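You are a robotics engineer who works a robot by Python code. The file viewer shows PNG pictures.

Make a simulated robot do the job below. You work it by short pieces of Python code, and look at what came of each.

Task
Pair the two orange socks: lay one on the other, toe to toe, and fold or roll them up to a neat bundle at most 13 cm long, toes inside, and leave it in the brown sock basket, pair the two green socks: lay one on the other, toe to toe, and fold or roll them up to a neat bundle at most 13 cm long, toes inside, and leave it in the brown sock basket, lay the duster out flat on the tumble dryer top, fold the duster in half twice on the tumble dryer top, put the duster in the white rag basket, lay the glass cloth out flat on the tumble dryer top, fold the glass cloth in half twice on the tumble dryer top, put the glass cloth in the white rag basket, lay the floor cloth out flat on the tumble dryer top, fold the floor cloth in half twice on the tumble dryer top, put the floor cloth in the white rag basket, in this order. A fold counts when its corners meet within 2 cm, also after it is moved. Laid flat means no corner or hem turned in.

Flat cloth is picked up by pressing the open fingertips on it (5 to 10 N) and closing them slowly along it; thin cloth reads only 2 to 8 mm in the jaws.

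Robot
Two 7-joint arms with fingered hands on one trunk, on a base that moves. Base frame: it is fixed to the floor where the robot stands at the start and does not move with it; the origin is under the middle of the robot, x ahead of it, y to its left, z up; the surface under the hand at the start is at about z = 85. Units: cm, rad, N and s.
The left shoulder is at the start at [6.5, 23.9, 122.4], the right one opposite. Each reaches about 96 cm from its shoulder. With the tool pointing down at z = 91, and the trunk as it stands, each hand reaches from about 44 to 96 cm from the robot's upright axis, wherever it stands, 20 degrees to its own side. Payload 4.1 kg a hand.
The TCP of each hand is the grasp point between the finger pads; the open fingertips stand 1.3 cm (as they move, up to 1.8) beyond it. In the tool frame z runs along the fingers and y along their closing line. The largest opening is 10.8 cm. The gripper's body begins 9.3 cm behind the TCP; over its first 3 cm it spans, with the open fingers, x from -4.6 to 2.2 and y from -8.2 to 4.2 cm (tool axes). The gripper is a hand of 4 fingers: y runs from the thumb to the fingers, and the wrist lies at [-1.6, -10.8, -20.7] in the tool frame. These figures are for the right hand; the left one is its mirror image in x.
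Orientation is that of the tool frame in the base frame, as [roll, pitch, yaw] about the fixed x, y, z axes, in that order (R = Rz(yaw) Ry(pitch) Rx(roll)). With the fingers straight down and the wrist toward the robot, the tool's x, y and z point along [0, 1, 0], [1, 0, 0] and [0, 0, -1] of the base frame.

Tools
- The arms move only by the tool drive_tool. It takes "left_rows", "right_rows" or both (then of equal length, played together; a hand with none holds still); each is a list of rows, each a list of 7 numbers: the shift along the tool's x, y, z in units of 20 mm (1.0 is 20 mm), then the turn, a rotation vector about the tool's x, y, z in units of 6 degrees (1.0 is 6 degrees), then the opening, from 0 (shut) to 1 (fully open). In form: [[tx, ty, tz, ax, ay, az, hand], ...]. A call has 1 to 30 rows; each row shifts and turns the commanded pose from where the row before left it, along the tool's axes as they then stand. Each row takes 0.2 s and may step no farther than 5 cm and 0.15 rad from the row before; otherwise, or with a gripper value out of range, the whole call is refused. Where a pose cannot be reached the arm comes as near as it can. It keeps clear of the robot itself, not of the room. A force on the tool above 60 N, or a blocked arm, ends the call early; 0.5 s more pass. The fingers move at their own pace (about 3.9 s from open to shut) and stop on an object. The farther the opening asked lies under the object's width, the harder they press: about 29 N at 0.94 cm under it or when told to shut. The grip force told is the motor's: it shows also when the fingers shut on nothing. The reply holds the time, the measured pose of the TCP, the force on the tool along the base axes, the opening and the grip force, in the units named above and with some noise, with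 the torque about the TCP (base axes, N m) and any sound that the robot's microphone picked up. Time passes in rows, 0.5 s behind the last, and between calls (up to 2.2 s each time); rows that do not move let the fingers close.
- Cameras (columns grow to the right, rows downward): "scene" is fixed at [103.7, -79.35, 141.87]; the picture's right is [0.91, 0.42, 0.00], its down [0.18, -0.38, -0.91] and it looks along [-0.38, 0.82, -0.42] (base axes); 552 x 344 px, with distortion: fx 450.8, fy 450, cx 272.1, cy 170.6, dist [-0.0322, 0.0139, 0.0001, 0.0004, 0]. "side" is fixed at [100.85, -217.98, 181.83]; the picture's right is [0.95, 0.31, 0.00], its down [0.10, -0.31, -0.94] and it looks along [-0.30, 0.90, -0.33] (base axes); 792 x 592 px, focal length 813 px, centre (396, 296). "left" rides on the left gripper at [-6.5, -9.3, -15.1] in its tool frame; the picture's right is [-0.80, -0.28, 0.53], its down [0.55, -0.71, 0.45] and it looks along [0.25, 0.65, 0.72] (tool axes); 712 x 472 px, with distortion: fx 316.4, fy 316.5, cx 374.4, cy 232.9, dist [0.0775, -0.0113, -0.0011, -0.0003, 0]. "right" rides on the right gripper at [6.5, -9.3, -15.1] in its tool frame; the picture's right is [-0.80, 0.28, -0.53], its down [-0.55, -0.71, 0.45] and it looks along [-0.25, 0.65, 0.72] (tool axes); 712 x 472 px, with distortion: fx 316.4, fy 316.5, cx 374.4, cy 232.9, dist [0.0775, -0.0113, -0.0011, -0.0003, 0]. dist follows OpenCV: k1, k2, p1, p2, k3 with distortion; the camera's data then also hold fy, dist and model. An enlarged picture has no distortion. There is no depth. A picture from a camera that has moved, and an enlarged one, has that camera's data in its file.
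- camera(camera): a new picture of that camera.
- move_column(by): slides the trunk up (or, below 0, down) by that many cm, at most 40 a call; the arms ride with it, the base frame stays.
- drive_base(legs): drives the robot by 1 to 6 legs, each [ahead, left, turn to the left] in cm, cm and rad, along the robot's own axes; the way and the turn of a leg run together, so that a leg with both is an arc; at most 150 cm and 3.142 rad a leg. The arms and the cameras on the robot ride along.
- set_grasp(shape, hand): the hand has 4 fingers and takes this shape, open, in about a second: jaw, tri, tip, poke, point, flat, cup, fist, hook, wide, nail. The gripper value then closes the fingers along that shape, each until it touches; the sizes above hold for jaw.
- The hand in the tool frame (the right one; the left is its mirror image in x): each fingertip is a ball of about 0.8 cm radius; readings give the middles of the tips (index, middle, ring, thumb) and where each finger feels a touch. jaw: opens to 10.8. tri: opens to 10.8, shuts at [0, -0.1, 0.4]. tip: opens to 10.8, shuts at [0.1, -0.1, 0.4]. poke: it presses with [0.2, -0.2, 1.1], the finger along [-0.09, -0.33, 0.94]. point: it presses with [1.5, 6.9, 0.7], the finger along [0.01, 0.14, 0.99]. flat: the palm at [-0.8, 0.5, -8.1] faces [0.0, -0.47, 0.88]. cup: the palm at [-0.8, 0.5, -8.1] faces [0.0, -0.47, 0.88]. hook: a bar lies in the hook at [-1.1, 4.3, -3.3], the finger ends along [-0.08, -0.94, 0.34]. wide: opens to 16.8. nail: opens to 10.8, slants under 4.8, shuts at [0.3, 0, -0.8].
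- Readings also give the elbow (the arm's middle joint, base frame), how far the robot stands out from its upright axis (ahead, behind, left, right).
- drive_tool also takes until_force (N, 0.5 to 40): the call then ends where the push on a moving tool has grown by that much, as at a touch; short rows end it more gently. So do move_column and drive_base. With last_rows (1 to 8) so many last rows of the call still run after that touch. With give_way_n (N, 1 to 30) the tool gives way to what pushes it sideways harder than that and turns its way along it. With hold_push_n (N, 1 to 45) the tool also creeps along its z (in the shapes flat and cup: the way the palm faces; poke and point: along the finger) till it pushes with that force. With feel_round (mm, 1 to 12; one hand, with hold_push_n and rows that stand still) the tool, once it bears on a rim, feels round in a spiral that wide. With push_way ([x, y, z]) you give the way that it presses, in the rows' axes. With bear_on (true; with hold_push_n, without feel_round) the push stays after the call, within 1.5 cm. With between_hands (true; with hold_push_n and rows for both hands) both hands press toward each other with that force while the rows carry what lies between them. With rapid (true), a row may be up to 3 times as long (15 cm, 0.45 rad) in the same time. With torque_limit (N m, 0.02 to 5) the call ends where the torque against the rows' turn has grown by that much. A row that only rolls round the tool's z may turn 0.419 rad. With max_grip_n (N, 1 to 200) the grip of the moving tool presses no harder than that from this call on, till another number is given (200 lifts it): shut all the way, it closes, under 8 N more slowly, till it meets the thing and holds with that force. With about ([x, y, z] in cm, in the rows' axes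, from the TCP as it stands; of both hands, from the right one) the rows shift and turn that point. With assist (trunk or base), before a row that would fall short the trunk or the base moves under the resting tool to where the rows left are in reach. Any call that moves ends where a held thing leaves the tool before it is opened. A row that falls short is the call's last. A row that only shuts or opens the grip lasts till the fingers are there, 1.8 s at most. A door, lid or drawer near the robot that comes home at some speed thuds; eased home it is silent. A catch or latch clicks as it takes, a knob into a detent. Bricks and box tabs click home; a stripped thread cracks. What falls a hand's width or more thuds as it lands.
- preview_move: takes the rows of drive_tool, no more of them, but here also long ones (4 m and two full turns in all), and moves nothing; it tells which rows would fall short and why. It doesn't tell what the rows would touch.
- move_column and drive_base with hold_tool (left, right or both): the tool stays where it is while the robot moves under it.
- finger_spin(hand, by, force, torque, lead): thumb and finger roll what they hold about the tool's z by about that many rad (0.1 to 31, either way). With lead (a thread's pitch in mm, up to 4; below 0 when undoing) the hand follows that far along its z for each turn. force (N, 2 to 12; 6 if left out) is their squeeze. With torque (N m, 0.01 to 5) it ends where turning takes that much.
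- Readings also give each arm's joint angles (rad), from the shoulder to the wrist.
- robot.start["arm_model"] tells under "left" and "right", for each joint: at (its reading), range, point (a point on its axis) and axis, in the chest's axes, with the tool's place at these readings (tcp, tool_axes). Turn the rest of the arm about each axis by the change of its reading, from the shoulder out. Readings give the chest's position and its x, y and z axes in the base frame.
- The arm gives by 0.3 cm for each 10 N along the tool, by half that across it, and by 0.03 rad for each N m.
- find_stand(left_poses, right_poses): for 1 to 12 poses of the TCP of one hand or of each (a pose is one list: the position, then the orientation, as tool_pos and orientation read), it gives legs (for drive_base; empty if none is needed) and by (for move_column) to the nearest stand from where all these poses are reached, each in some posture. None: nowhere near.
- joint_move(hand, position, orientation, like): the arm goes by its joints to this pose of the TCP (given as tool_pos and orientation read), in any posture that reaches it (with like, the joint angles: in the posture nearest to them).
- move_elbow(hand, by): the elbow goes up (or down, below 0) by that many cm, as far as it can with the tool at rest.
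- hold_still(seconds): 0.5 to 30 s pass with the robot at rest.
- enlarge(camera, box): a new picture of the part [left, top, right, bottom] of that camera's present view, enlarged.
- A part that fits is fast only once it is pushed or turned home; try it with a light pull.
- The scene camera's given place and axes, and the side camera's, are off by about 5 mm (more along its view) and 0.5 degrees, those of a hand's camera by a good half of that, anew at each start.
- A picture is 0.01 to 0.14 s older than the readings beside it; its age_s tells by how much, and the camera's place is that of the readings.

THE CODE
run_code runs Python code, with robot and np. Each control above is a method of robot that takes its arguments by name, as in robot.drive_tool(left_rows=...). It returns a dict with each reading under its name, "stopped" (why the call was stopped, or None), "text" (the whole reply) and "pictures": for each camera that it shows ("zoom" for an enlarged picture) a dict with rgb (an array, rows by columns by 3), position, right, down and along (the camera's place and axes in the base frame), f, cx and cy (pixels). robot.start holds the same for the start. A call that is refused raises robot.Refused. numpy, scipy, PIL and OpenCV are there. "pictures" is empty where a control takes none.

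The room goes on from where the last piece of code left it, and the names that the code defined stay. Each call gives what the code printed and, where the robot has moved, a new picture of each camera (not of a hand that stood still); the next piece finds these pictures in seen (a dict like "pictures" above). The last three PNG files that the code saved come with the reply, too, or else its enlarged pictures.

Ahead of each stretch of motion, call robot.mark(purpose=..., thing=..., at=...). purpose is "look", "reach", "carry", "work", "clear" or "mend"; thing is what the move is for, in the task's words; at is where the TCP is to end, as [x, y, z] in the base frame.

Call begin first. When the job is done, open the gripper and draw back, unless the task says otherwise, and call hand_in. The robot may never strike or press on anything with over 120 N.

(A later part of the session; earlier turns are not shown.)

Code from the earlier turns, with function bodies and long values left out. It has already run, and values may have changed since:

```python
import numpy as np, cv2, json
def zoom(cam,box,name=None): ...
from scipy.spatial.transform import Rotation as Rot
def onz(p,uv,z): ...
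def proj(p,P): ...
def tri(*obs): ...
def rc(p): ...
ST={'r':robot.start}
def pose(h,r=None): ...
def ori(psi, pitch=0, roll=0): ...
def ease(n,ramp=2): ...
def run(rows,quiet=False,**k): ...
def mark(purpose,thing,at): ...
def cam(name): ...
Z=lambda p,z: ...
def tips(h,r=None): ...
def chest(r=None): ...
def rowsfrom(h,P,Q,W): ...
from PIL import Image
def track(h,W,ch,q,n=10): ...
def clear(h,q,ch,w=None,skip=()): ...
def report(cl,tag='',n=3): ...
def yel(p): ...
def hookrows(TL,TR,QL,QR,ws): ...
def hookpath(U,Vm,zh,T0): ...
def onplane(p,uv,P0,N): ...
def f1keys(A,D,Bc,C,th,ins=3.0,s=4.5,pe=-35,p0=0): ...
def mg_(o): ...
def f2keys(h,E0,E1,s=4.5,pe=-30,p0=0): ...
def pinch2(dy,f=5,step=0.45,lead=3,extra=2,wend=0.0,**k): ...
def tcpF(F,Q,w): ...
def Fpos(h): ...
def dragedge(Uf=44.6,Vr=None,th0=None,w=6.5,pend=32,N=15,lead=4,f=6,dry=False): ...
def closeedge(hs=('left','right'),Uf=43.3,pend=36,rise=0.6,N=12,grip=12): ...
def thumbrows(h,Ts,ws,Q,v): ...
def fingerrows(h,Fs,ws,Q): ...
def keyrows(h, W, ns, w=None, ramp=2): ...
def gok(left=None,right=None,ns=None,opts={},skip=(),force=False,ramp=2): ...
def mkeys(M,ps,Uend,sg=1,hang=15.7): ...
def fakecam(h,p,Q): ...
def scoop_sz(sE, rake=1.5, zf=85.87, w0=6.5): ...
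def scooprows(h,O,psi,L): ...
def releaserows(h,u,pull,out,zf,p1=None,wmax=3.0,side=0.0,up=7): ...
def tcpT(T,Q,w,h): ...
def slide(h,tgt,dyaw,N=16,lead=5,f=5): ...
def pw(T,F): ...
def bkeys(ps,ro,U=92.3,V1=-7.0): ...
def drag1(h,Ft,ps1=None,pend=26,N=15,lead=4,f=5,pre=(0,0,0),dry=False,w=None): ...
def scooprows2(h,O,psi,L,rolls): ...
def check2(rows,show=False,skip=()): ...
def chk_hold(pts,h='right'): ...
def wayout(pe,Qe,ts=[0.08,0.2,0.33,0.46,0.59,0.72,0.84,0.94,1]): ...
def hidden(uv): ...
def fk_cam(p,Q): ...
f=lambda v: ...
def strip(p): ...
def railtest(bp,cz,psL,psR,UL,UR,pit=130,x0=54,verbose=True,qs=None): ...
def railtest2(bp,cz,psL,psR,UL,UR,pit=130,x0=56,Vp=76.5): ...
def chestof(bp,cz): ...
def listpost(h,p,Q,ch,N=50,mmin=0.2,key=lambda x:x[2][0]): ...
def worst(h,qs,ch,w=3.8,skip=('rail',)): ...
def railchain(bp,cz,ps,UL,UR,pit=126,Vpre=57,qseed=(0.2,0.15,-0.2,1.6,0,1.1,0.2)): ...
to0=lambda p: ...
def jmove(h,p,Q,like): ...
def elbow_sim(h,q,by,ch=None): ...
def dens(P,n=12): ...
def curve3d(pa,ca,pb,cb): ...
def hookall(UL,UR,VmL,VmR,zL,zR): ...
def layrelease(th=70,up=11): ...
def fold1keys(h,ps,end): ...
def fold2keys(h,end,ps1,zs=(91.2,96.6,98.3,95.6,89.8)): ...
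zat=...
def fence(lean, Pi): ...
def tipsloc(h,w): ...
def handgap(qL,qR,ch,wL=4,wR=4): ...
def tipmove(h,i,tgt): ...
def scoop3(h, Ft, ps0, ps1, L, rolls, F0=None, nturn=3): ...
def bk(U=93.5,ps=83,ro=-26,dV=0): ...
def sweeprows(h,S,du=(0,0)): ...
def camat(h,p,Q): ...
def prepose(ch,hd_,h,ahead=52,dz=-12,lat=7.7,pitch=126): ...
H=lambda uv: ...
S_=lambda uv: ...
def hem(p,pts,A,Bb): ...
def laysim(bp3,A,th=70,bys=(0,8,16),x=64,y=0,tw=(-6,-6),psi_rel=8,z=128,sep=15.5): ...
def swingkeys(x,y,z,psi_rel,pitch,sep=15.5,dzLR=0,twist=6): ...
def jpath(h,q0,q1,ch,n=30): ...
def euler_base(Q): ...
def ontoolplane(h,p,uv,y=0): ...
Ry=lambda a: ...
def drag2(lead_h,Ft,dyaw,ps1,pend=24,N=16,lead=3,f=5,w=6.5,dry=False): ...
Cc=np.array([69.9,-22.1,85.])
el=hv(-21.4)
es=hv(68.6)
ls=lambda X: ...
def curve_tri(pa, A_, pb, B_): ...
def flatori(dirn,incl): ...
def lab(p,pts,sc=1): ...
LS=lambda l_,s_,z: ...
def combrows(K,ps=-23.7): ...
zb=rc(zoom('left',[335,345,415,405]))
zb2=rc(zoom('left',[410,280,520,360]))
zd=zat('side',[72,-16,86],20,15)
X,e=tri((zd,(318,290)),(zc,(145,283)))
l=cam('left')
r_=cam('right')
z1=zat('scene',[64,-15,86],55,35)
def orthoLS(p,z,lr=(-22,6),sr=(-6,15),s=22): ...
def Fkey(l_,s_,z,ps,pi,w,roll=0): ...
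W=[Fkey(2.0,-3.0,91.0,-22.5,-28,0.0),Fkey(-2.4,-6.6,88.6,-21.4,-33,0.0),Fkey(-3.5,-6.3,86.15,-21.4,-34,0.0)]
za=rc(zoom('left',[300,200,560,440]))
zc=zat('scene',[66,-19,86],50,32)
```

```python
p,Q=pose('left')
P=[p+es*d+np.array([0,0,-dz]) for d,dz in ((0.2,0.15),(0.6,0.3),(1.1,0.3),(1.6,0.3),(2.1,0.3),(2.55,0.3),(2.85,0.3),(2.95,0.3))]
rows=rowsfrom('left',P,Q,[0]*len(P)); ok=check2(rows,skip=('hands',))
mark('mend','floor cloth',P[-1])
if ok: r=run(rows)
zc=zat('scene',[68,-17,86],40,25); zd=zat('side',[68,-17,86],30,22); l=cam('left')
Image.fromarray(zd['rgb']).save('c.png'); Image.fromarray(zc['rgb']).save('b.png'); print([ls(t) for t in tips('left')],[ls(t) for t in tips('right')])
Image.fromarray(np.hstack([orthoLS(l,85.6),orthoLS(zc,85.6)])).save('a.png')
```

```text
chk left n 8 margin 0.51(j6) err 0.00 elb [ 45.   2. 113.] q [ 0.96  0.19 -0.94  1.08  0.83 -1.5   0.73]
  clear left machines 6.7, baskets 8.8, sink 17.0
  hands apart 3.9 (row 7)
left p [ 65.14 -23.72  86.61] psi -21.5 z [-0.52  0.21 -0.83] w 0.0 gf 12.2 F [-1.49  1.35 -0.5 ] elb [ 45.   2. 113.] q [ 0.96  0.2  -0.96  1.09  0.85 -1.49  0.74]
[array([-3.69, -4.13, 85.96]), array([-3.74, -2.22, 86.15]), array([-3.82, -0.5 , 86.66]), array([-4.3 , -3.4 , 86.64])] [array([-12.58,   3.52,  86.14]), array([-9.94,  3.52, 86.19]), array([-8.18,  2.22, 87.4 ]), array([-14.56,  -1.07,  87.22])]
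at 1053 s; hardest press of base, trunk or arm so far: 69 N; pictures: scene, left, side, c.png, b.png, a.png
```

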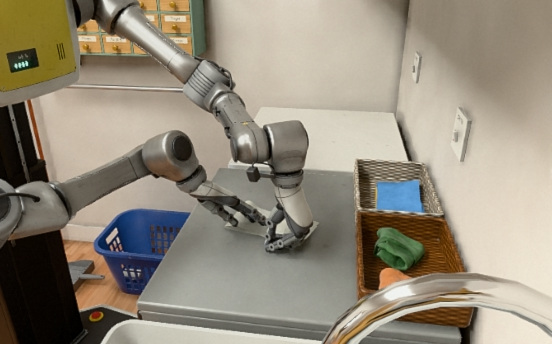

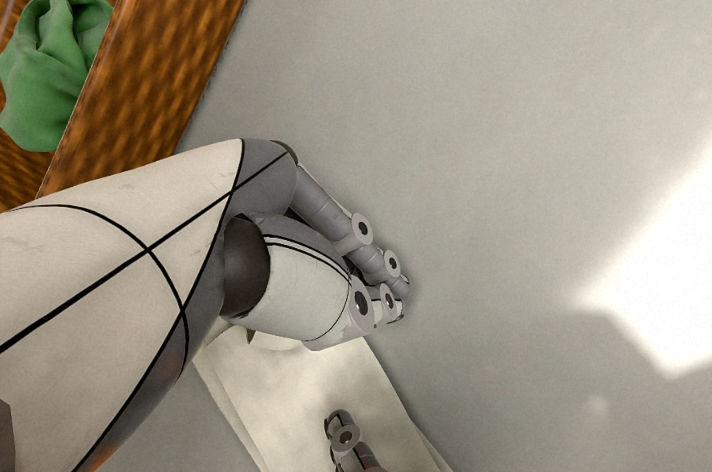

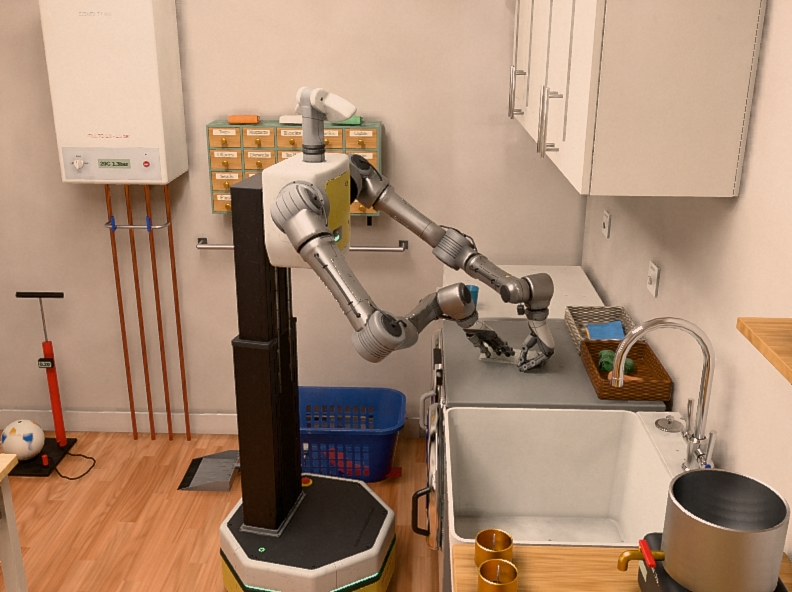

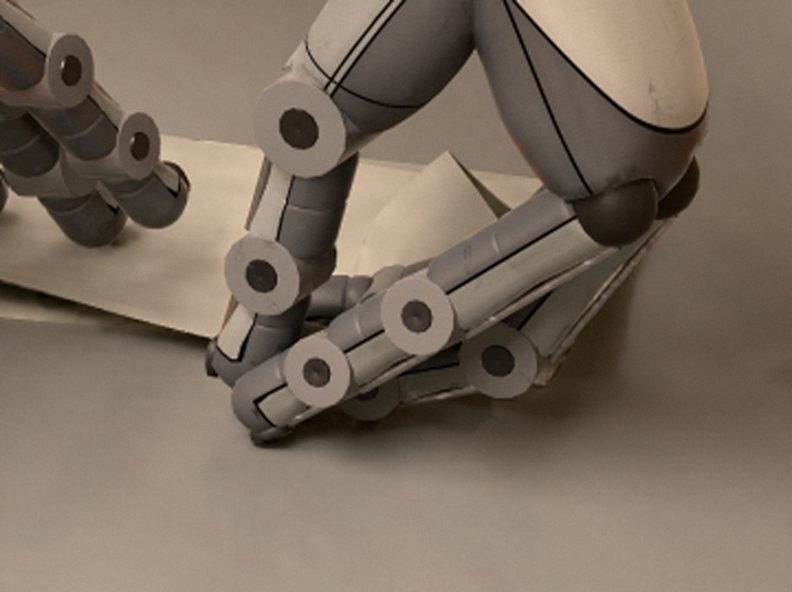

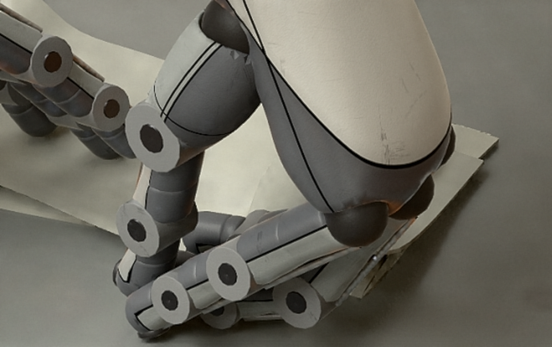

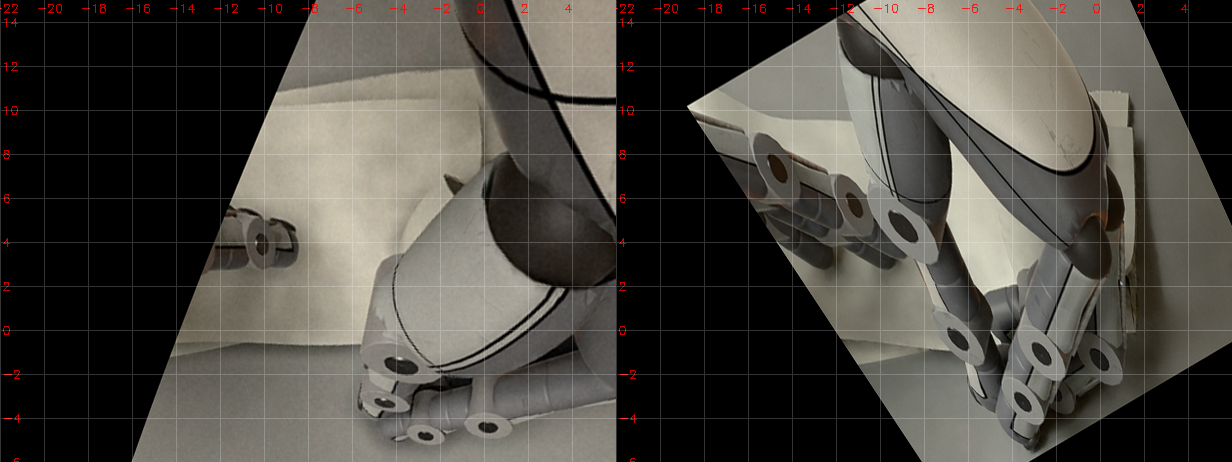

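```python
F0=ls(Fpos('left')); print(F0)
W=[Fkey(-3.0,-5.2,86.5,-21.4,-33,0.0),Fkey(-0.5,-6.5,88.6,-21.4,-28,0.6),Fkey(3.0,-3.5,91.5,-21.4,-22,1.4)]
mark('clear','floor cloth',W[-1][0])
r=gok(left=W,ns=[3,2,3],skip=('hands',))
zc=zat('scene',[68,-17,86],40,25); zd=zat('side',[68,-17,86],30,22); l=cam('left')
Image.fromarray(zd['rgb']).save('c.png'); Image.fromarray(zc['rgb']).save('b.png'); print([ls(t) for t in tips('left')],[ls(t) for t in tips('right')])
Image.fromarray(np.hstack([orthoLS(l,85.6),orthoLS(zc,85.6)])).save('a.png')
```

```text
[-3.71 -3.18 86.05]
 chk left n 10 margin 0.52(j6) err 0.00 elb [ 47.   3. 115.] q [ 1.02  0.23 -0.94  1.16  0.76 -1.42  0.79]
  clear left machines 6.6, baskets 9.0, sink 16.2
  hands apart 3.8 (row 0)
  step 1.8 cm 2.5 deg
left p [ 70.26 -26.01  92.49] psi -21.2 z [-0.35  0.14 -0.93] w 1.32 gf 0.0 F [-1.   -0.24 -0.8 ] elb [ 46.   3. 115.] q [ 1.02  0.23 -0.93  1.16  0.75 -1.43  0.78]
[array([ 3.02, -4.33, 91.55]), array([ 2.9 , -2.5 , 91.59]), array([ 3.1 , -0.71, 91.89]), array([ 0.3 , -3.43, 92.81])] [array([-12.57,   3.51,  86.12]), array([-10.06,   3.61,  86.08]), array([-8.17,  2.21, 87.38]), array([-14.56,  -1.08,  87.21])]
at 1056 s; hardest press of base, trunk or arm so far: 69 N; pictures: scene, right, left, side, c.png, b.png, a.png
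```

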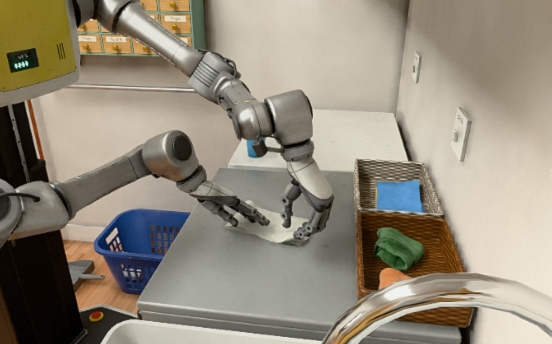

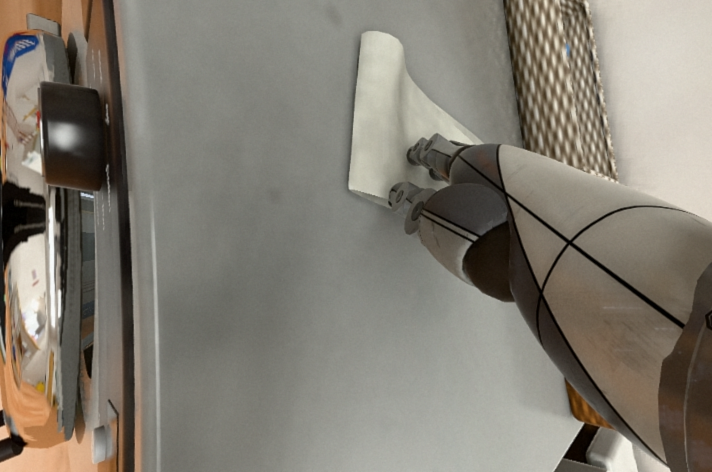

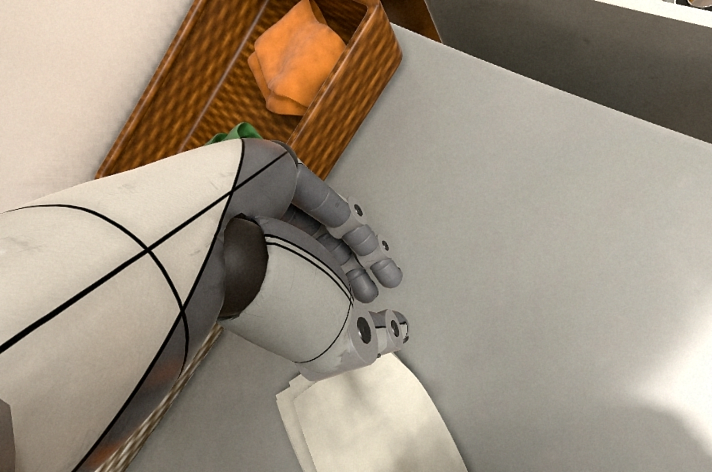

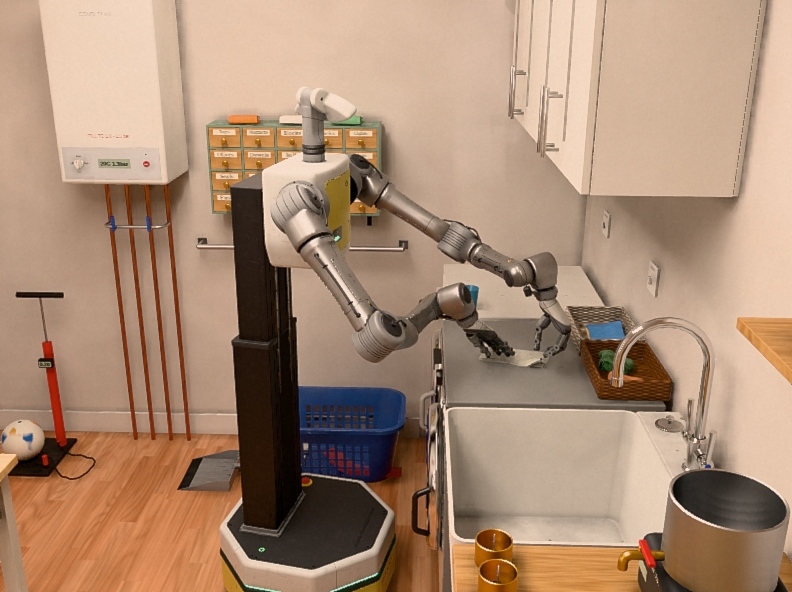

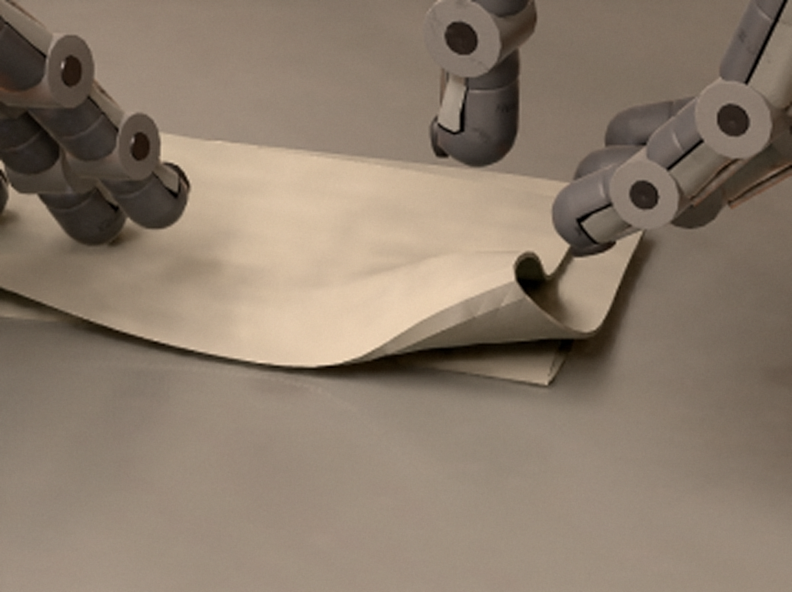

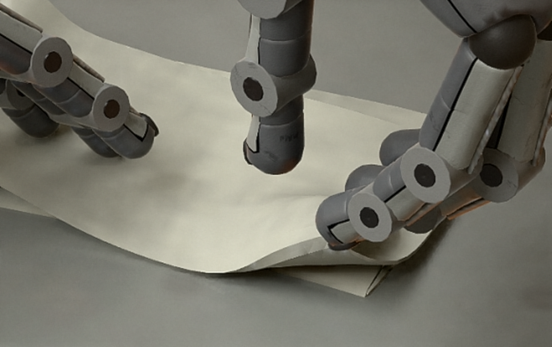

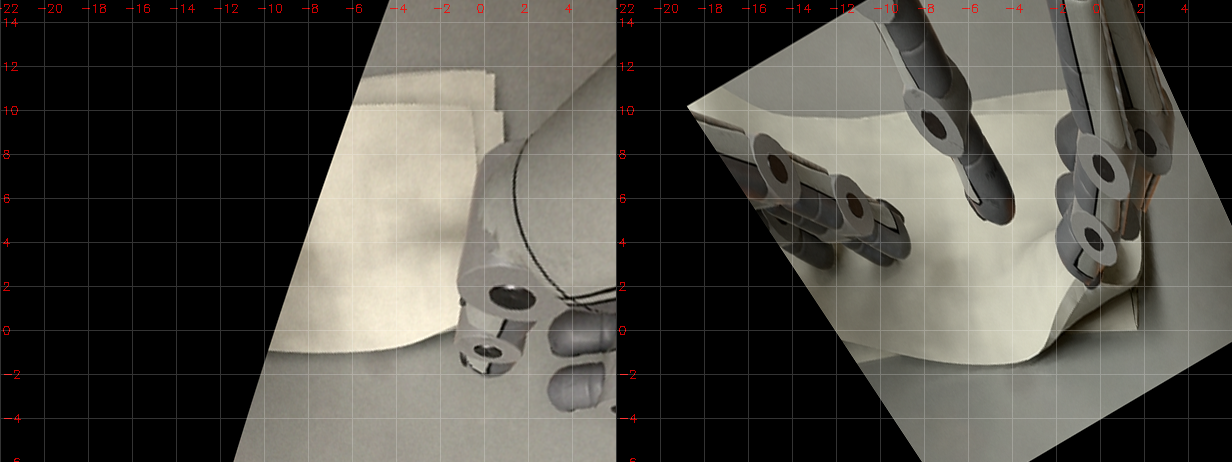

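```python
W=[Fkey(-2.0,1.2,90.3,-21.4,-28,1.4),Fkey(-2.9,1.8,88.2,-21.4,-30,1.4),Fkey(-2.6,1.3,87.0,-21.4,-29,1.4),Fkey(-1.9,0.8,86.4,-21.4,-27,1.4),Fkey(-0.6,0.5,86.25,-21.4,-24,1.4),Fkey(0.7,0.4,86.1,-21.4,-21,1.4)]
mark('mend','floor cloth',W[-1][0])
r=gok(left=W,ns=[3,2,2,2,2,2],skip=('hands',))
zc=zat('scene',[68,-17,86],40,25); zd=zat('side',[68,-17,86],30,22); l=cam('left')
Image.fromarray(zd['rgb']).save('c.png'); Image.fromarray(zc['rgb']).save('b.png'); print([ls(t) for t in tips('left')],[ls(t) for t in tips('right')])
Image.fromarray(np.hstack([orthoLS(l,85.6),orthoLS(zc,85.6)])).save('a.png')
```

```text
chk left n 15 margin 0.47(j6) err 0.00 elb [ 45.   7. 112.] q [ 0.9   0.29 -0.95  1.22  0.69 -1.35  0.77]
  clear left baskets 7.3, machines 8.0, cup 15.4
  hands apart 3.6 (row 5)
  step 2.4 cm 2.0 deg
left p [ 69.49 -21.54  87.02] psi -21.4 z [-0.33  0.13 -0.93] w 1.37 gf 0.0 F [-3.47  0.97  1.5 ] elb [ 45.   7. 112.] q [ 0.9   0.29 -0.95  1.22  0.69 -1.34  0.77]
[array([ 0.67, -0.45, 86.09]), array([ 0.56,  1.38, 86.14]), array([ 0.77,  3.17, 86.45]), array([-2.06,  0.46, 87.32])] [array([-12.58,   3.52,  86.08]), array([-10.04,   3.67,  86.15]), array([-8.17,  2.22, 87.33]), array([-14.56,  -1.06,  87.18])]
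at 1059 s; hardest press of base, trunk or arm so far: 69 N; pictures: scene, left, side, c.png, b.png, a.png
```

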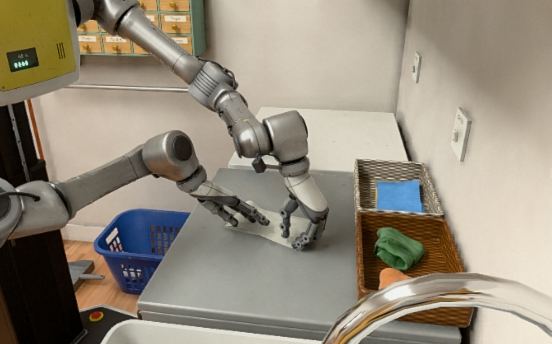

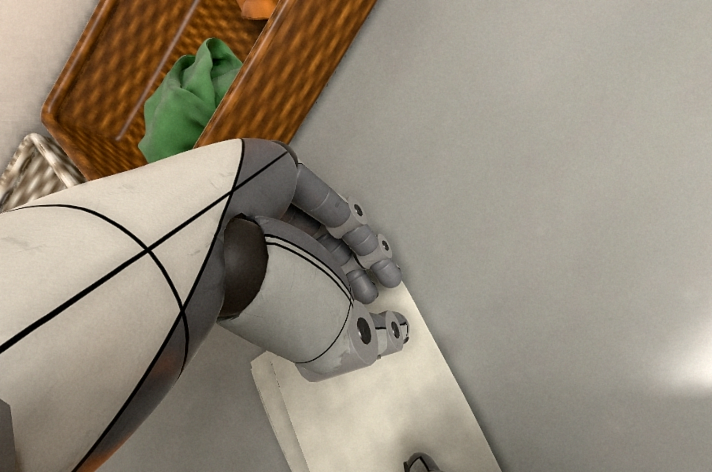

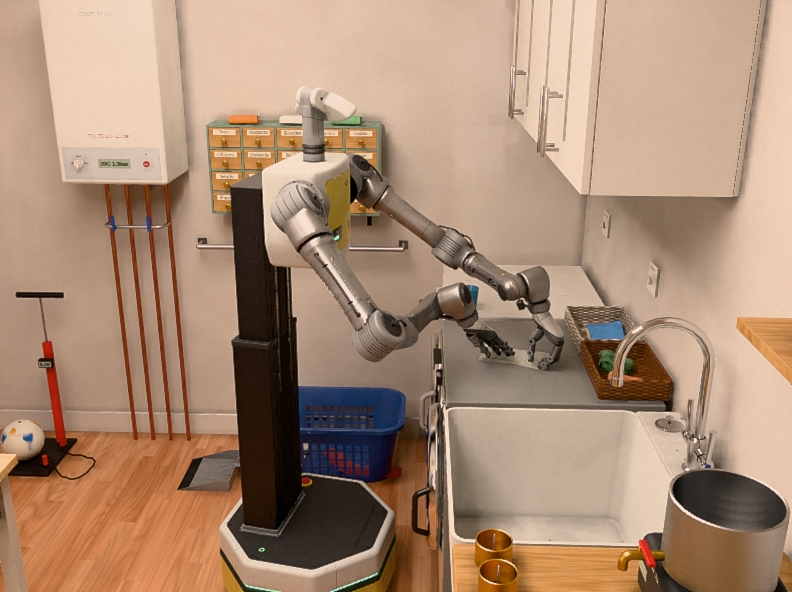

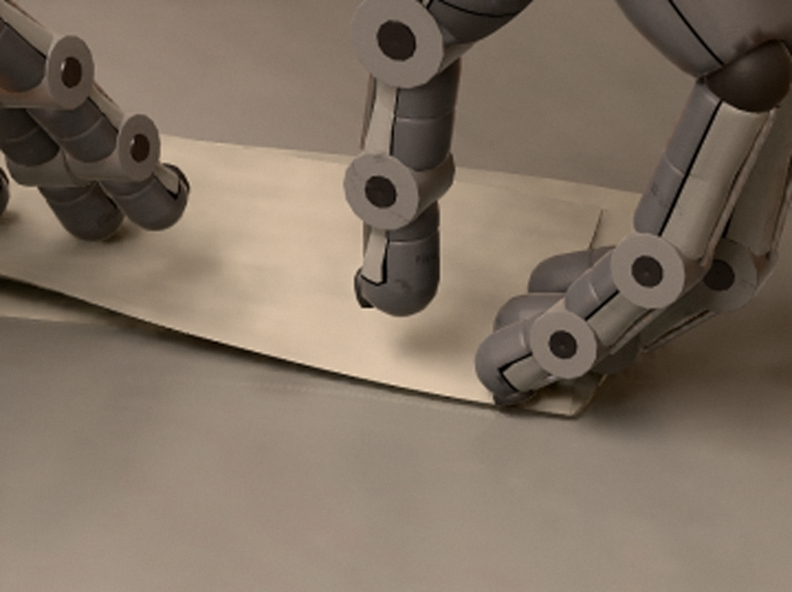

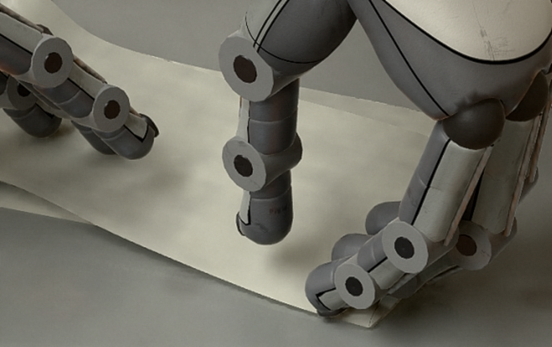

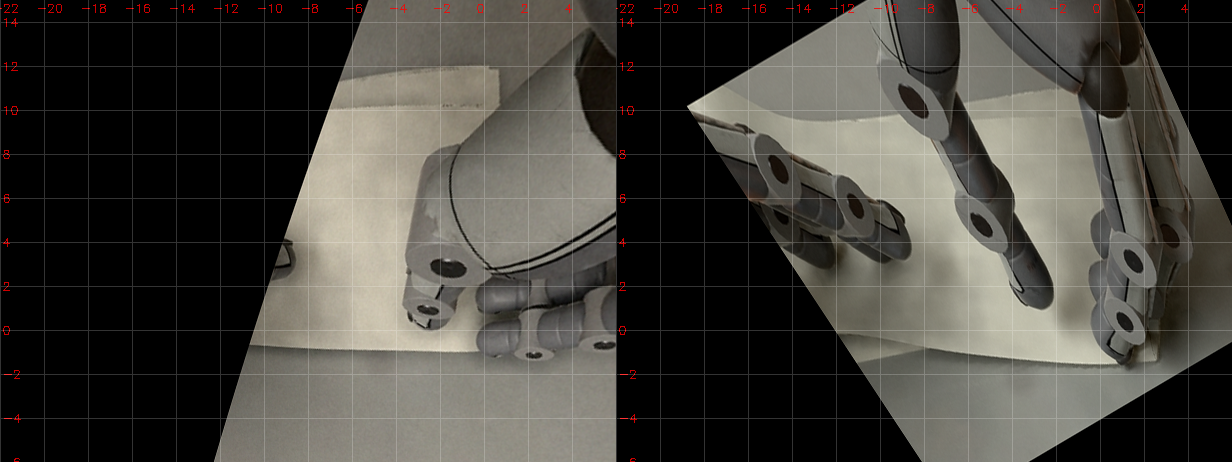

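```python
p,Q=pose('right'); F0=Fpos('right')
Qr=Rot.from_rotvec(es*np.radians(7)).as_matrix()@Q
tl=np.array(ST['r']['right_fingertips']); 
def Rkey(l_,s_,z,q,i=1): return (LS(l_,s_,z)-q@tl[i],q,10.8)
k=Rkey(0.9,-0.9,88.6,Qr); print([ls(t) for t in tl@Qr.T+k[0]])
WR=[Rkey(-9.9,3.3,87.0,Q),Rkey(-8.2,0.5,89.3,Q),Rkey(-3.0,-1.5,89.8,Qr),k]
WL=[Fkey(0.8,0.6,87.6,-21.4,-21,1.4),Fkey(0.6,5.0,89.8,-21.4,-20,1.4),Fkey(-0.2,10.6,89.8,-21.4,-19,1.4),Fkey(-0.8,12.4,88.4,-21.4,-18,1.4)]
mark('mend','floor cloth',WL[-1][0])
r=gok(left=WL,right=WR,ns=[2,3,3,3],skip=('hands',))
zc=zat('scene',[68,-17,86],40,25); l=cam('left'); r_=cam('right')
print([ls(t) for t in tips('left')],[ls(t) for t in tips('right')])
Image.fromarray(np.vstack([np.hstack([orthoLS(l,85.4),orthoLS(r_,85.4)]),np.hstack([orthoLS(zc,85.4),orthoLS(zat('side',[64,-15,86],42,30),85.4)])])).save('a.png')
```

```text
[array([-1.63, -1.05, 88.84]), array([ 0.9, -0.9, 88.6]), array([ 2.9 , -2.35, 89.54]), array([-3.46, -5.63, 90.17])]
 chk left n 13 margin 0.61(j6) err 0.00 elb [ 44.  17. 112.] q [ 0.8   0.53 -0.86  1.42  0.73 -1.33  0.67]
  clear left baskets 6.9, machines 8.1, cup 11.5
 chk right n 13 margin 0.57(j4) err 0.00 elb [ 30. -57. 114.] q [ 0.85  0.57 -1.13  1.66  0.8  -1.08  0.08]
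  clear right machines 6.8, sink 9.7, panel 12.3
  hands apart 5.7 (row 0)
  step 2.1 cm 2.3 deg
left p [72.52 -9.73 89.15] psi -21.5 z [-0.3   0.11 -0.95] w 1.46 gf 0.0 F [-1.37  1.42  0.3 ] elb [ 44.  17. 112.] q [ 0.81  0.53 -0.86  1.41  0.74 -1.33  0.67]
right p [ 62.41 -31.65  88.53] psi 49.9 z [ 0.   -0.26 -0.96] w 0.0 gf 0.2 F [ 0.85 -2.52 -3.4 ] elb [ 30. -57. 114.] q [ 0.85  0.57 -1.14  1.66  0.8  -1.08  0.08]
[array([-0.77, 11.65, 88.29]), array([-0.76, 13.48, 88.27]), array([-0.69, 15.27, 88.63]), array([-3.55, 12.56, 89.38])] [array([-1.72, -0.99, 88.7 ]), array([ 0.95, -1.22, 88.11]), array([ 2.9 , -2.16, 89.5 ]), array([-3.44, -5.48, 90.14])]
at 1063 s; hardest press of base, trunk or arm so far: 69 N; pictures: scene, right, left, side, a.png
```

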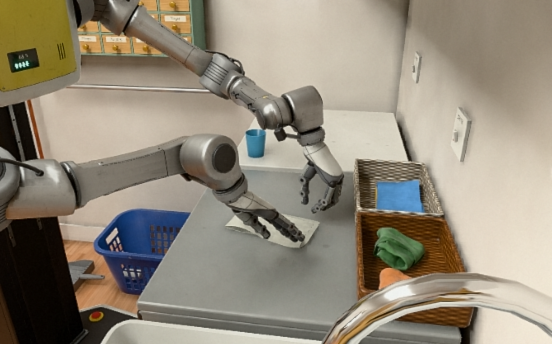

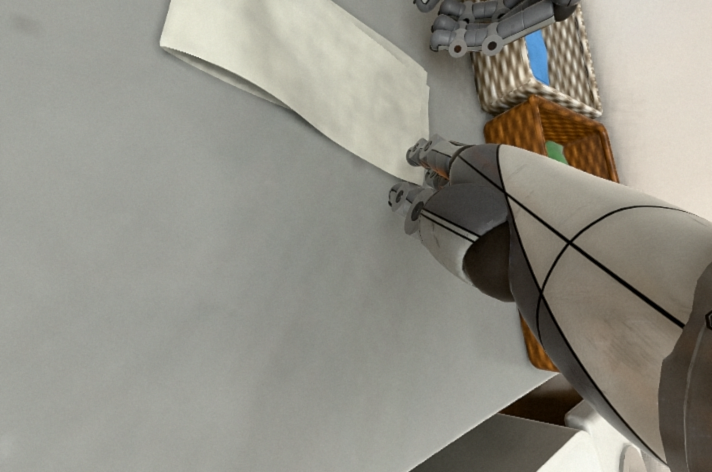

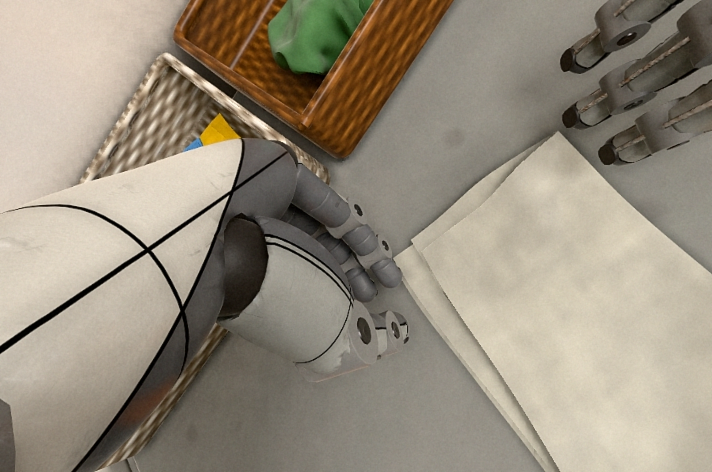

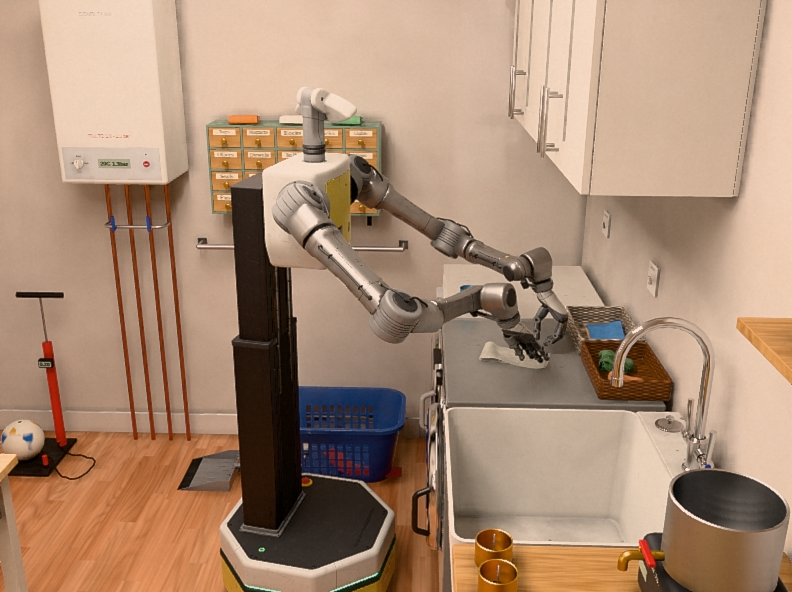

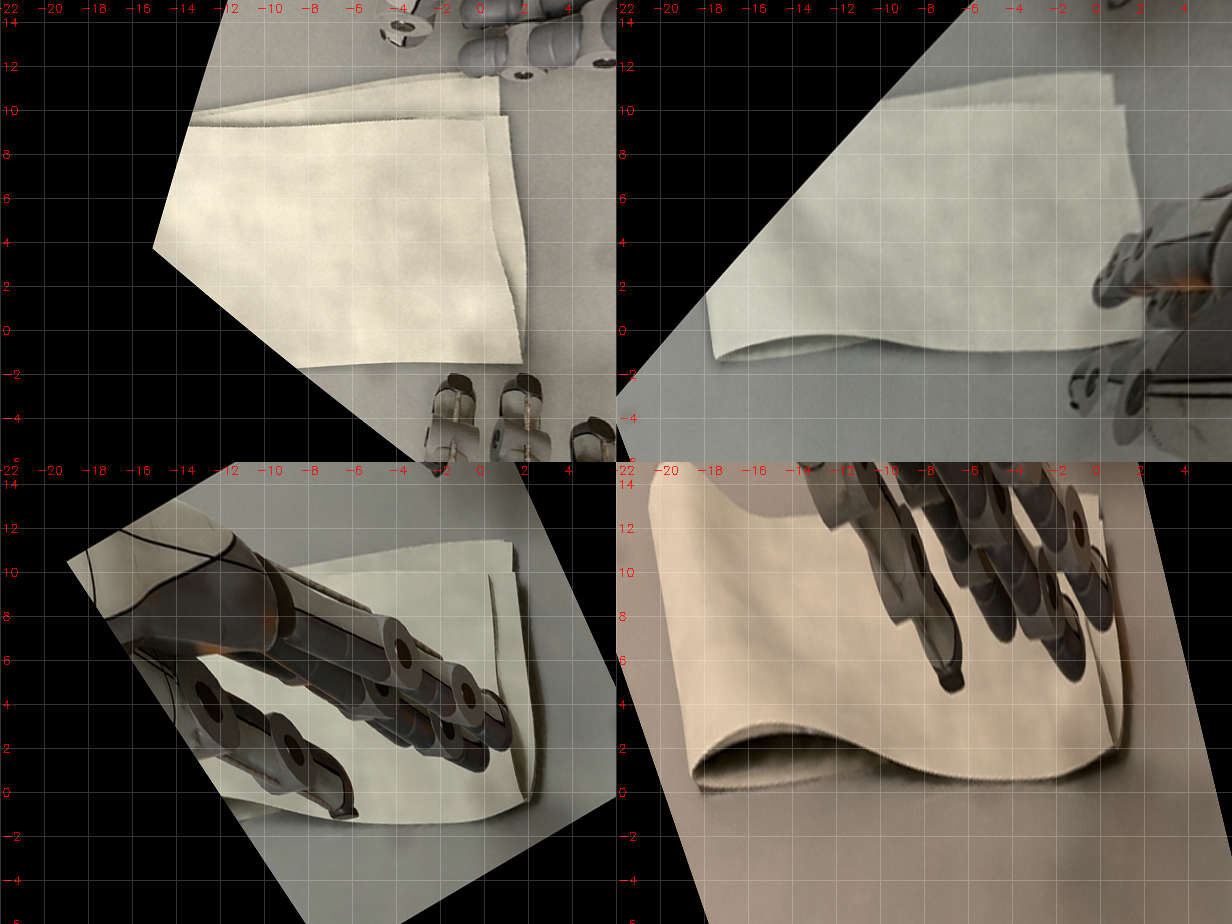

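```python
pl,Ql=pose('left'); pr,Qr=pose('right'); il=tips('left')[0]; mr=tips('right')[1]
KL=[(-0.8,11.5,87.3),(-0.8,11.45,86.4),(-0.8,11.45,85.95),(-0.8,11.45,85.87),(-0.75,11.3,85.87),(-0.65,11.0,85.87),(-0.55,10.7,85.87),(-0.5,10.55,85.87),(-0.5,10.55,85.87)]
KR=[(1.0,-1.0,87.2),(1.0,-0.9,86.4),(1.0,-0.9,85.95),(1.0,-0.9,85.85),(1.0,-0.85,85.85),(0.95,-0.7,85.85),(0.9,-0.52,85.85),(0.88,-0.42,85.85),(0.88,-0.42,85.85)]
rows=rowsfrom('left',[pl+LS(*k)-il for k in KL],Ql,[1.4]*len(KL)); rows.update(rowsfrom('right',[pr+LS(*k)-mr for k in KR],Qr,[10.8]*len(KR)))
ok=check2(rows,skip=('hands',)); mark('mend','floor cloth',pl+LS(*KL[-1])-il)
if ok: r=run(rows)
zc=zat('scene',[68,-17,86],40,25); l=cam('left'); r_=cam('right')
print([ls(t) for t in tips('left')],[ls(t) for t in tips('right')])
Image.fromarray(np.vstack([np.hstack([orthoLS(l,85.4),orthoLS(r_,85.4)]),np.hstack([orthoLS(zc,85.4),orthoLS(zat('side',[64,-15,86],42,30),85.4)])])).save('a.png')
```

```text
chk left n 9 margin 0.70(j6) err 0.00 elb [ 44.  15. 112.] q [ 0.8   0.49 -0.89  1.35  0.72 -1.28  0.67]
  clear left baskets 5.2, machines 7.8, cup 10.9
 chk right n 9 margin 0.88(j4) err 0.00 elb [ 30. -56. 113.] q [ 0.84  0.54 -1.16  1.6   0.78 -1.04  0.07]
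  clear right machines 7.5, sink 9.9, baskets 16.2
  hands apart 9.3 (row 7)
left p [ 72.35 -10.97  86.81] psi -21.6 z [-0.29  0.11 -0.95] w 1.48 gf 0.0 F [-1.2   1.27  2.9 ] elb [ 44.  15. 111.] q [ 0.8   0.49 -0.89  1.35  0.72 -1.28  0.67]
right p [ 62.54 -30.94  86.3 ] psi 49.9 z [ 0.01 -0.27 -0.96] w 0.0 gf 0.0 F [ 1.46 -3.32 -1.9 ] elb [ 30. -56. 113.] q [ 0.84  0.54 -1.16  1.6   0.78 -1.04  0.07]
[array([-0.48, 10.43, 85.95]), array([-0.47, 12.26, 85.93]), array([-0.4 , 14.05, 86.29]), array([-3.27, 11.35, 87.04])] [array([-1.85, -0.27, 86.46]), array([ 0.8 , -0.45, 85.94]), array([ 2.77, -1.45, 87.27]), array([-3.57, -4.77, 87.9 ])]
at 1065 s; hardest press of base, trunk or arm so far: 69 N; pictures: scene, right, left, side, a.png
```

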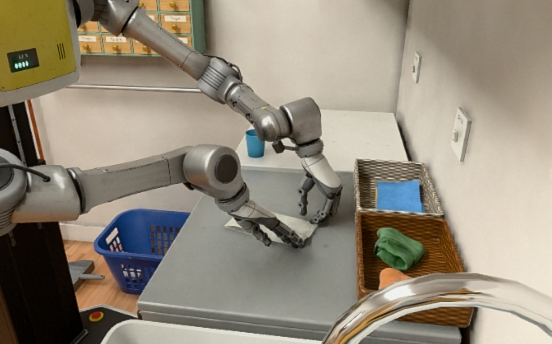

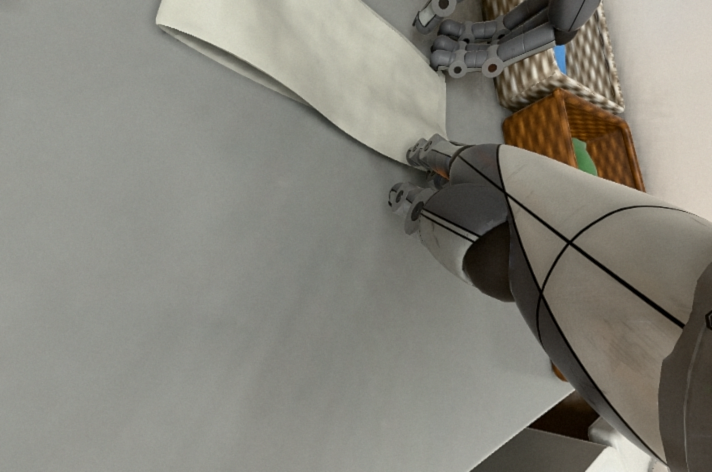

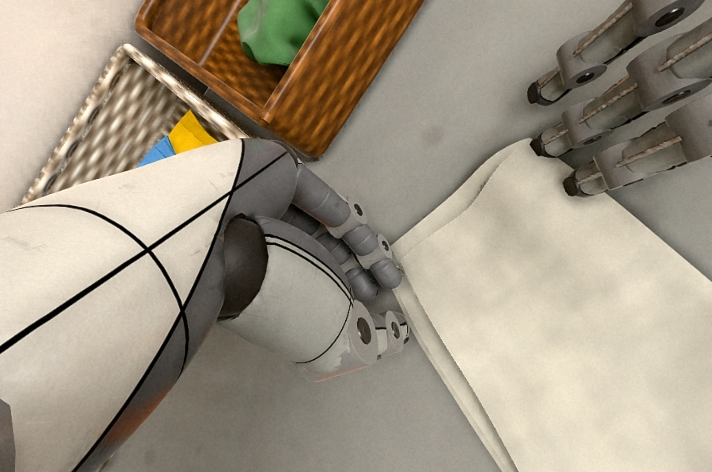

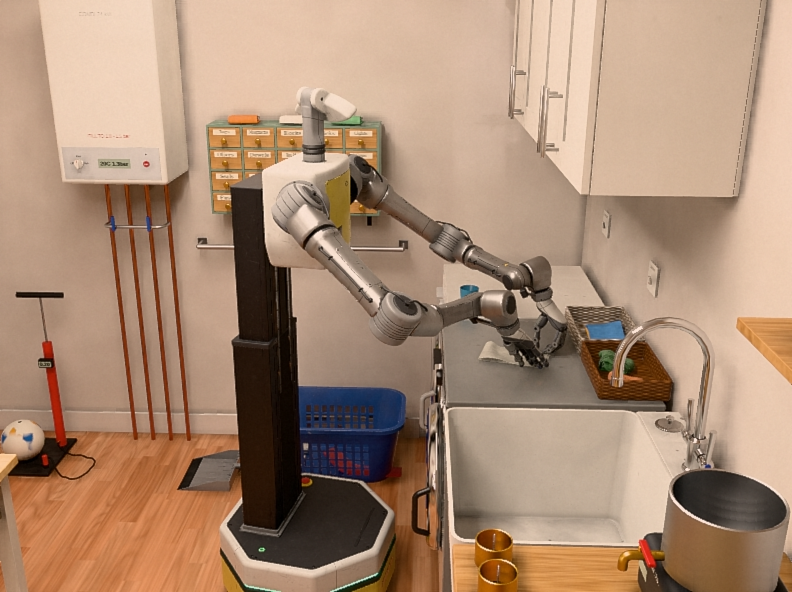

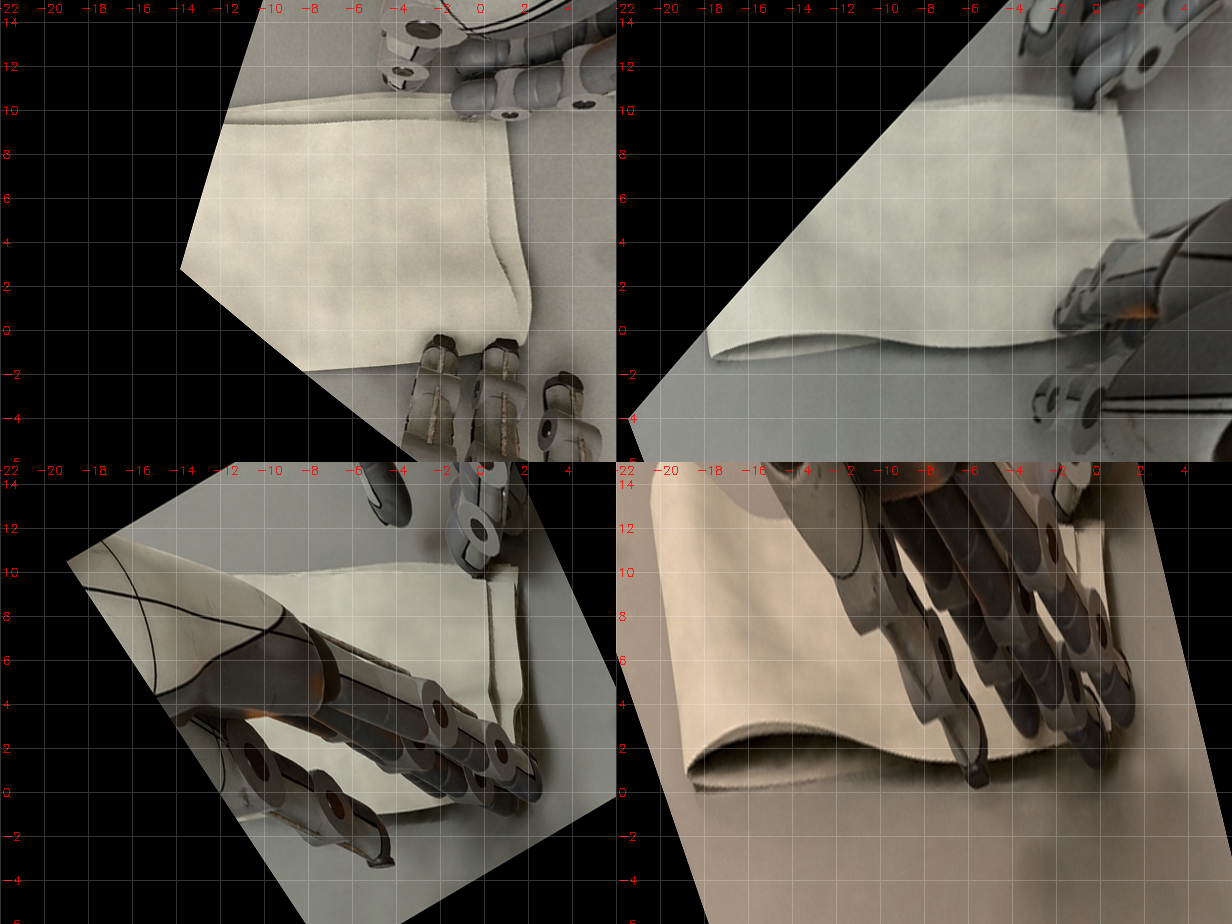

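```python
ch=chest(); qr=np.array(ST['r']['right_joint angles']); ql=np.array(ST['r']['left_joint angles'])
P0=LS(-5.7,4.5,86.25); print(P0)
for ps in (52,70,85,100,115):
    q=ori(ps,-3); W=[(tcpF(P0+[0,0,4],q,6.5),q),(tcpF(P0,q,6.5),q)]
    for t in (0.25,0.5,0.75,1):
        q=ori(ps+(52-ps)*t,-3 if t<1 else 24); F=P0+(np.array([45.1,-18,86.25])-P0)*t+np.array([0,-4,0])*4*t*(1-t); W.append((tcpF(F,q,6.5),q))
    o=track('right',W,ch,qr); print(ps,np.round(mg_(o),2),o[19][0],o[-1][0],'elb',o[19][1][3].round(0),o[-1][1][3].round(0))
```

```text
[ 66.23 -15.83  86.25]
52 [0.   0.44 4.  ] [ 0.87  0.35 -1.11  1.45  0.89 -0.94  0.06] [ 0.2   0.65 -1.07  2.05  0.35 -0.49  0.14] elb [ 33. -49. 111.] [  8. -59. 102.]
70 [0.   0.44 4.  ] [ 0.97  0.34 -1.13  1.31  1.25 -0.93 -0.43] [ 0.18  0.63 -1.04  2.06  0.38 -0.51  0.09] elb [ 35. -49. 114.] [  7. -59. 102.]
85 [0.   0.45 4.  ] [ 1.05  0.27 -1.11  1.11  1.5  -1.03 -0.87] [ 0.18  0.63 -1.03  2.06  0.39 -0.52  0.07] elb [ 37. -46. 116.] [  7. -59. 102.]
100 [0.   0.45 4.  ] [ 1.14  0.15 -1.08  0.79  1.67 -1.2  -1.3 ] [ 0.17  0.62 -1.02  2.06  0.4  -0.52  0.07] elb [ 39. -40. 118.] [  7. -59. 101.]
115 [4.35 0.33 4.  ] [ 1.21 -0.03 -0.93  0.43  1.58 -1.41 -1.69] [ 0.06  0.5  -0.85  2.08  0.56 -0.67 -0.22] elb [ 40. -33. 120.] [  4. -54.  99.]
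at 1065 s; hardest press of base, trunk or arm so far: 69 N; pictures: none, as the robot has not moved
```

```python
def turnpath(FR0,FL0,Ft,dyaw,psr,psl,bow=(0,-3.0),N=18,pend=24,wl=1.4,pil=-12,wr=6.5,pir=-3):
    ts=list(ease(N,3))+[1]; FR=[];FL=[];A=[];Bq=[]
    for t in ts:
        a=FR0[:2]+(np.array(Ft)-FR0[:2])*t+np.array(bow)*4*t*(1-t); R=Rot.from_euler('z',dyaw*t,degrees=True).as_matrix()[:2,:2]
        FR.append(Z(a,FR0[2])); FL.append(Z(a+R@(FL0-FR0)[:2],FL0[2])); A.append(psr[0]+(psr[1]-psr[0])*t); Bq.append(psl[0]+(psl[1]-psl[0])*t)
    M=len(ts); i0=next(i for i,(x,a) in enumerate(zip(FR,A)) if x[0]-(wr+1.6)*np.cos(np.radians(a))<41.9)
    QR=[ori(a,pir+(pend-pir)*np.clip((i-i0+1)/(M-i0),0,1)) for i,a in enumerate(A)]; QL=[ori(b,pil) for b in Bq]
    return FR,FL,QR,QL,i0
FR0=LS(-5.7,4.5,86.25); FL0=LS(-13.2,4.3,86.25)
for psr in ((95,52),(85,52)):
  for psl in ((-20,-90),(-35,-100),(-50,-110),(-35,-80)):
    FR,FL,QR,QL,i0=turnpath(FR0,FL0,(45.1,-18),-108,psr,psl)
    oR=track('right',[(tcpF(FR0+[0,0,4],QR[0],6.5),QR[0])],ch,qr); oR=track('right',[(tcpF(f,q,6.5),q) for f,q in zip(FR,QR)],ch,oR[-1][0],n=1)
    oL=track('left',[(tcpF(FL0+[0,0,4],QL[0],1.4),QL[0])],ch,ql); oL=track('left',[(tcpF(f,q,1.4),q) for f,q in zip(FL,QL)],ch,oL[-1][0],n=1)
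    g=[handgap(a[0],b[0],ch,1.4,6.5) for a,b in zip(oL,oR)]
    print(psr,psl,i0,'R',np.round(mg_(oR),2),'L',np.round(mg_(oL),2),'gap',np.round(g[::3],1),'elbL',oL[0][1][3].round(0),oL[-1][1][3].round(0)); report([clear('left',a[0],ch,w=1.4) for a in oL],'left')
```

```text
(95, 52) (-20, -90) 15 R [0.  0.4 4. ] L [0.   0.44 4.  ] gap [-1.2 -1.4 -1.8 -1.9 -1.6 -0.8  1. ] elbL [ 37.  21. 106.] [ 40.  28. 114.]
  clear left machines 7.9, cup 8.2, panel 12.4
(95, 52) (-35, -100) 15 R [0.  0.4 4. ] L [0.   0.47 4.  ] gap [-1.9 -1.8 -1.6 -2.1 -2.  -1.   0.8] elbL [ 38.  22. 107.] [ 41.  27. 114.]
  clear left machines 7.9, cup 8.7, panel 12.4
(95, 52) (-50, -110) 15 R [0.  0.4 4. ] L [0.   0.51 4.  ] gap [-1.9 -2.3 -2.3 -1.9 -2.2 -1.4  0.6] elbL [ 39.  23. 109.] [ 42.  26. 115.]
  clear left machines 7.9, cup 9.4, panel 12.4
(95, 52) (-35, -80) 15 R [0.  0.4 4. ] L [0.   0.42 4.  ] gap [-1.8 -1.7 -1.8 -1.9 -1.4 -0.5  1.4] elbL [ 38.  22. 107.] [ 38.  28. 112.]
  clear left machines 7.9, cup 8.7, panel 12.4
(85, 52) (-20, -90) 15 R [0.  0.4 4. ] L [0.   0.44 4.  ] gap [-0.9 -1.1 -1.6 -1.8 -1.6 -0.8  1. ] elbL [ 37.  21. 106.] [ 40.  28. 114.]
  clear left machines 7.9, cup 8.2, panel 12.4
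(85, 52) (-35, -100) 15 R [0.  0.4 4. ] L [0.   0.47 4.  ] gap [-1.6 -1.6 -1.5 -2.  -2.  -1.   0.8] elbL [ 38.  22. 107.] [ 41.  27. 114.]
  clear left machines 7.9, cup 8.7, panel 12.4
(85, 52) (-50, -110) 15 R [0.  0.4 4. ] L [0.   0.51 4.  ] gap [-1.6 -2.  -2.2 -1.8 -2.2 -1.4  0.6] elbL [ 39.  23. 109.] [ 42.  26. 115.]
  clear left machines 7.9, cup 9.4, panel 12.4
(85, 52) (-35, -80) 15 R [0.  0.4 4. ] L [0.   0.42 4.  ] gap [-1.6 -1.5 -1.6 -1.8 -1.4 -0.5  1.4] elbL [ 38.  22. 107.] [ 38.  28. 112.]
  clear left machines 7.9, cup 8.7, panel 12.4
at 1065 s; hardest press of base, trunk or arm so far: 69 N; pictures: none, as the robot has not moved
```

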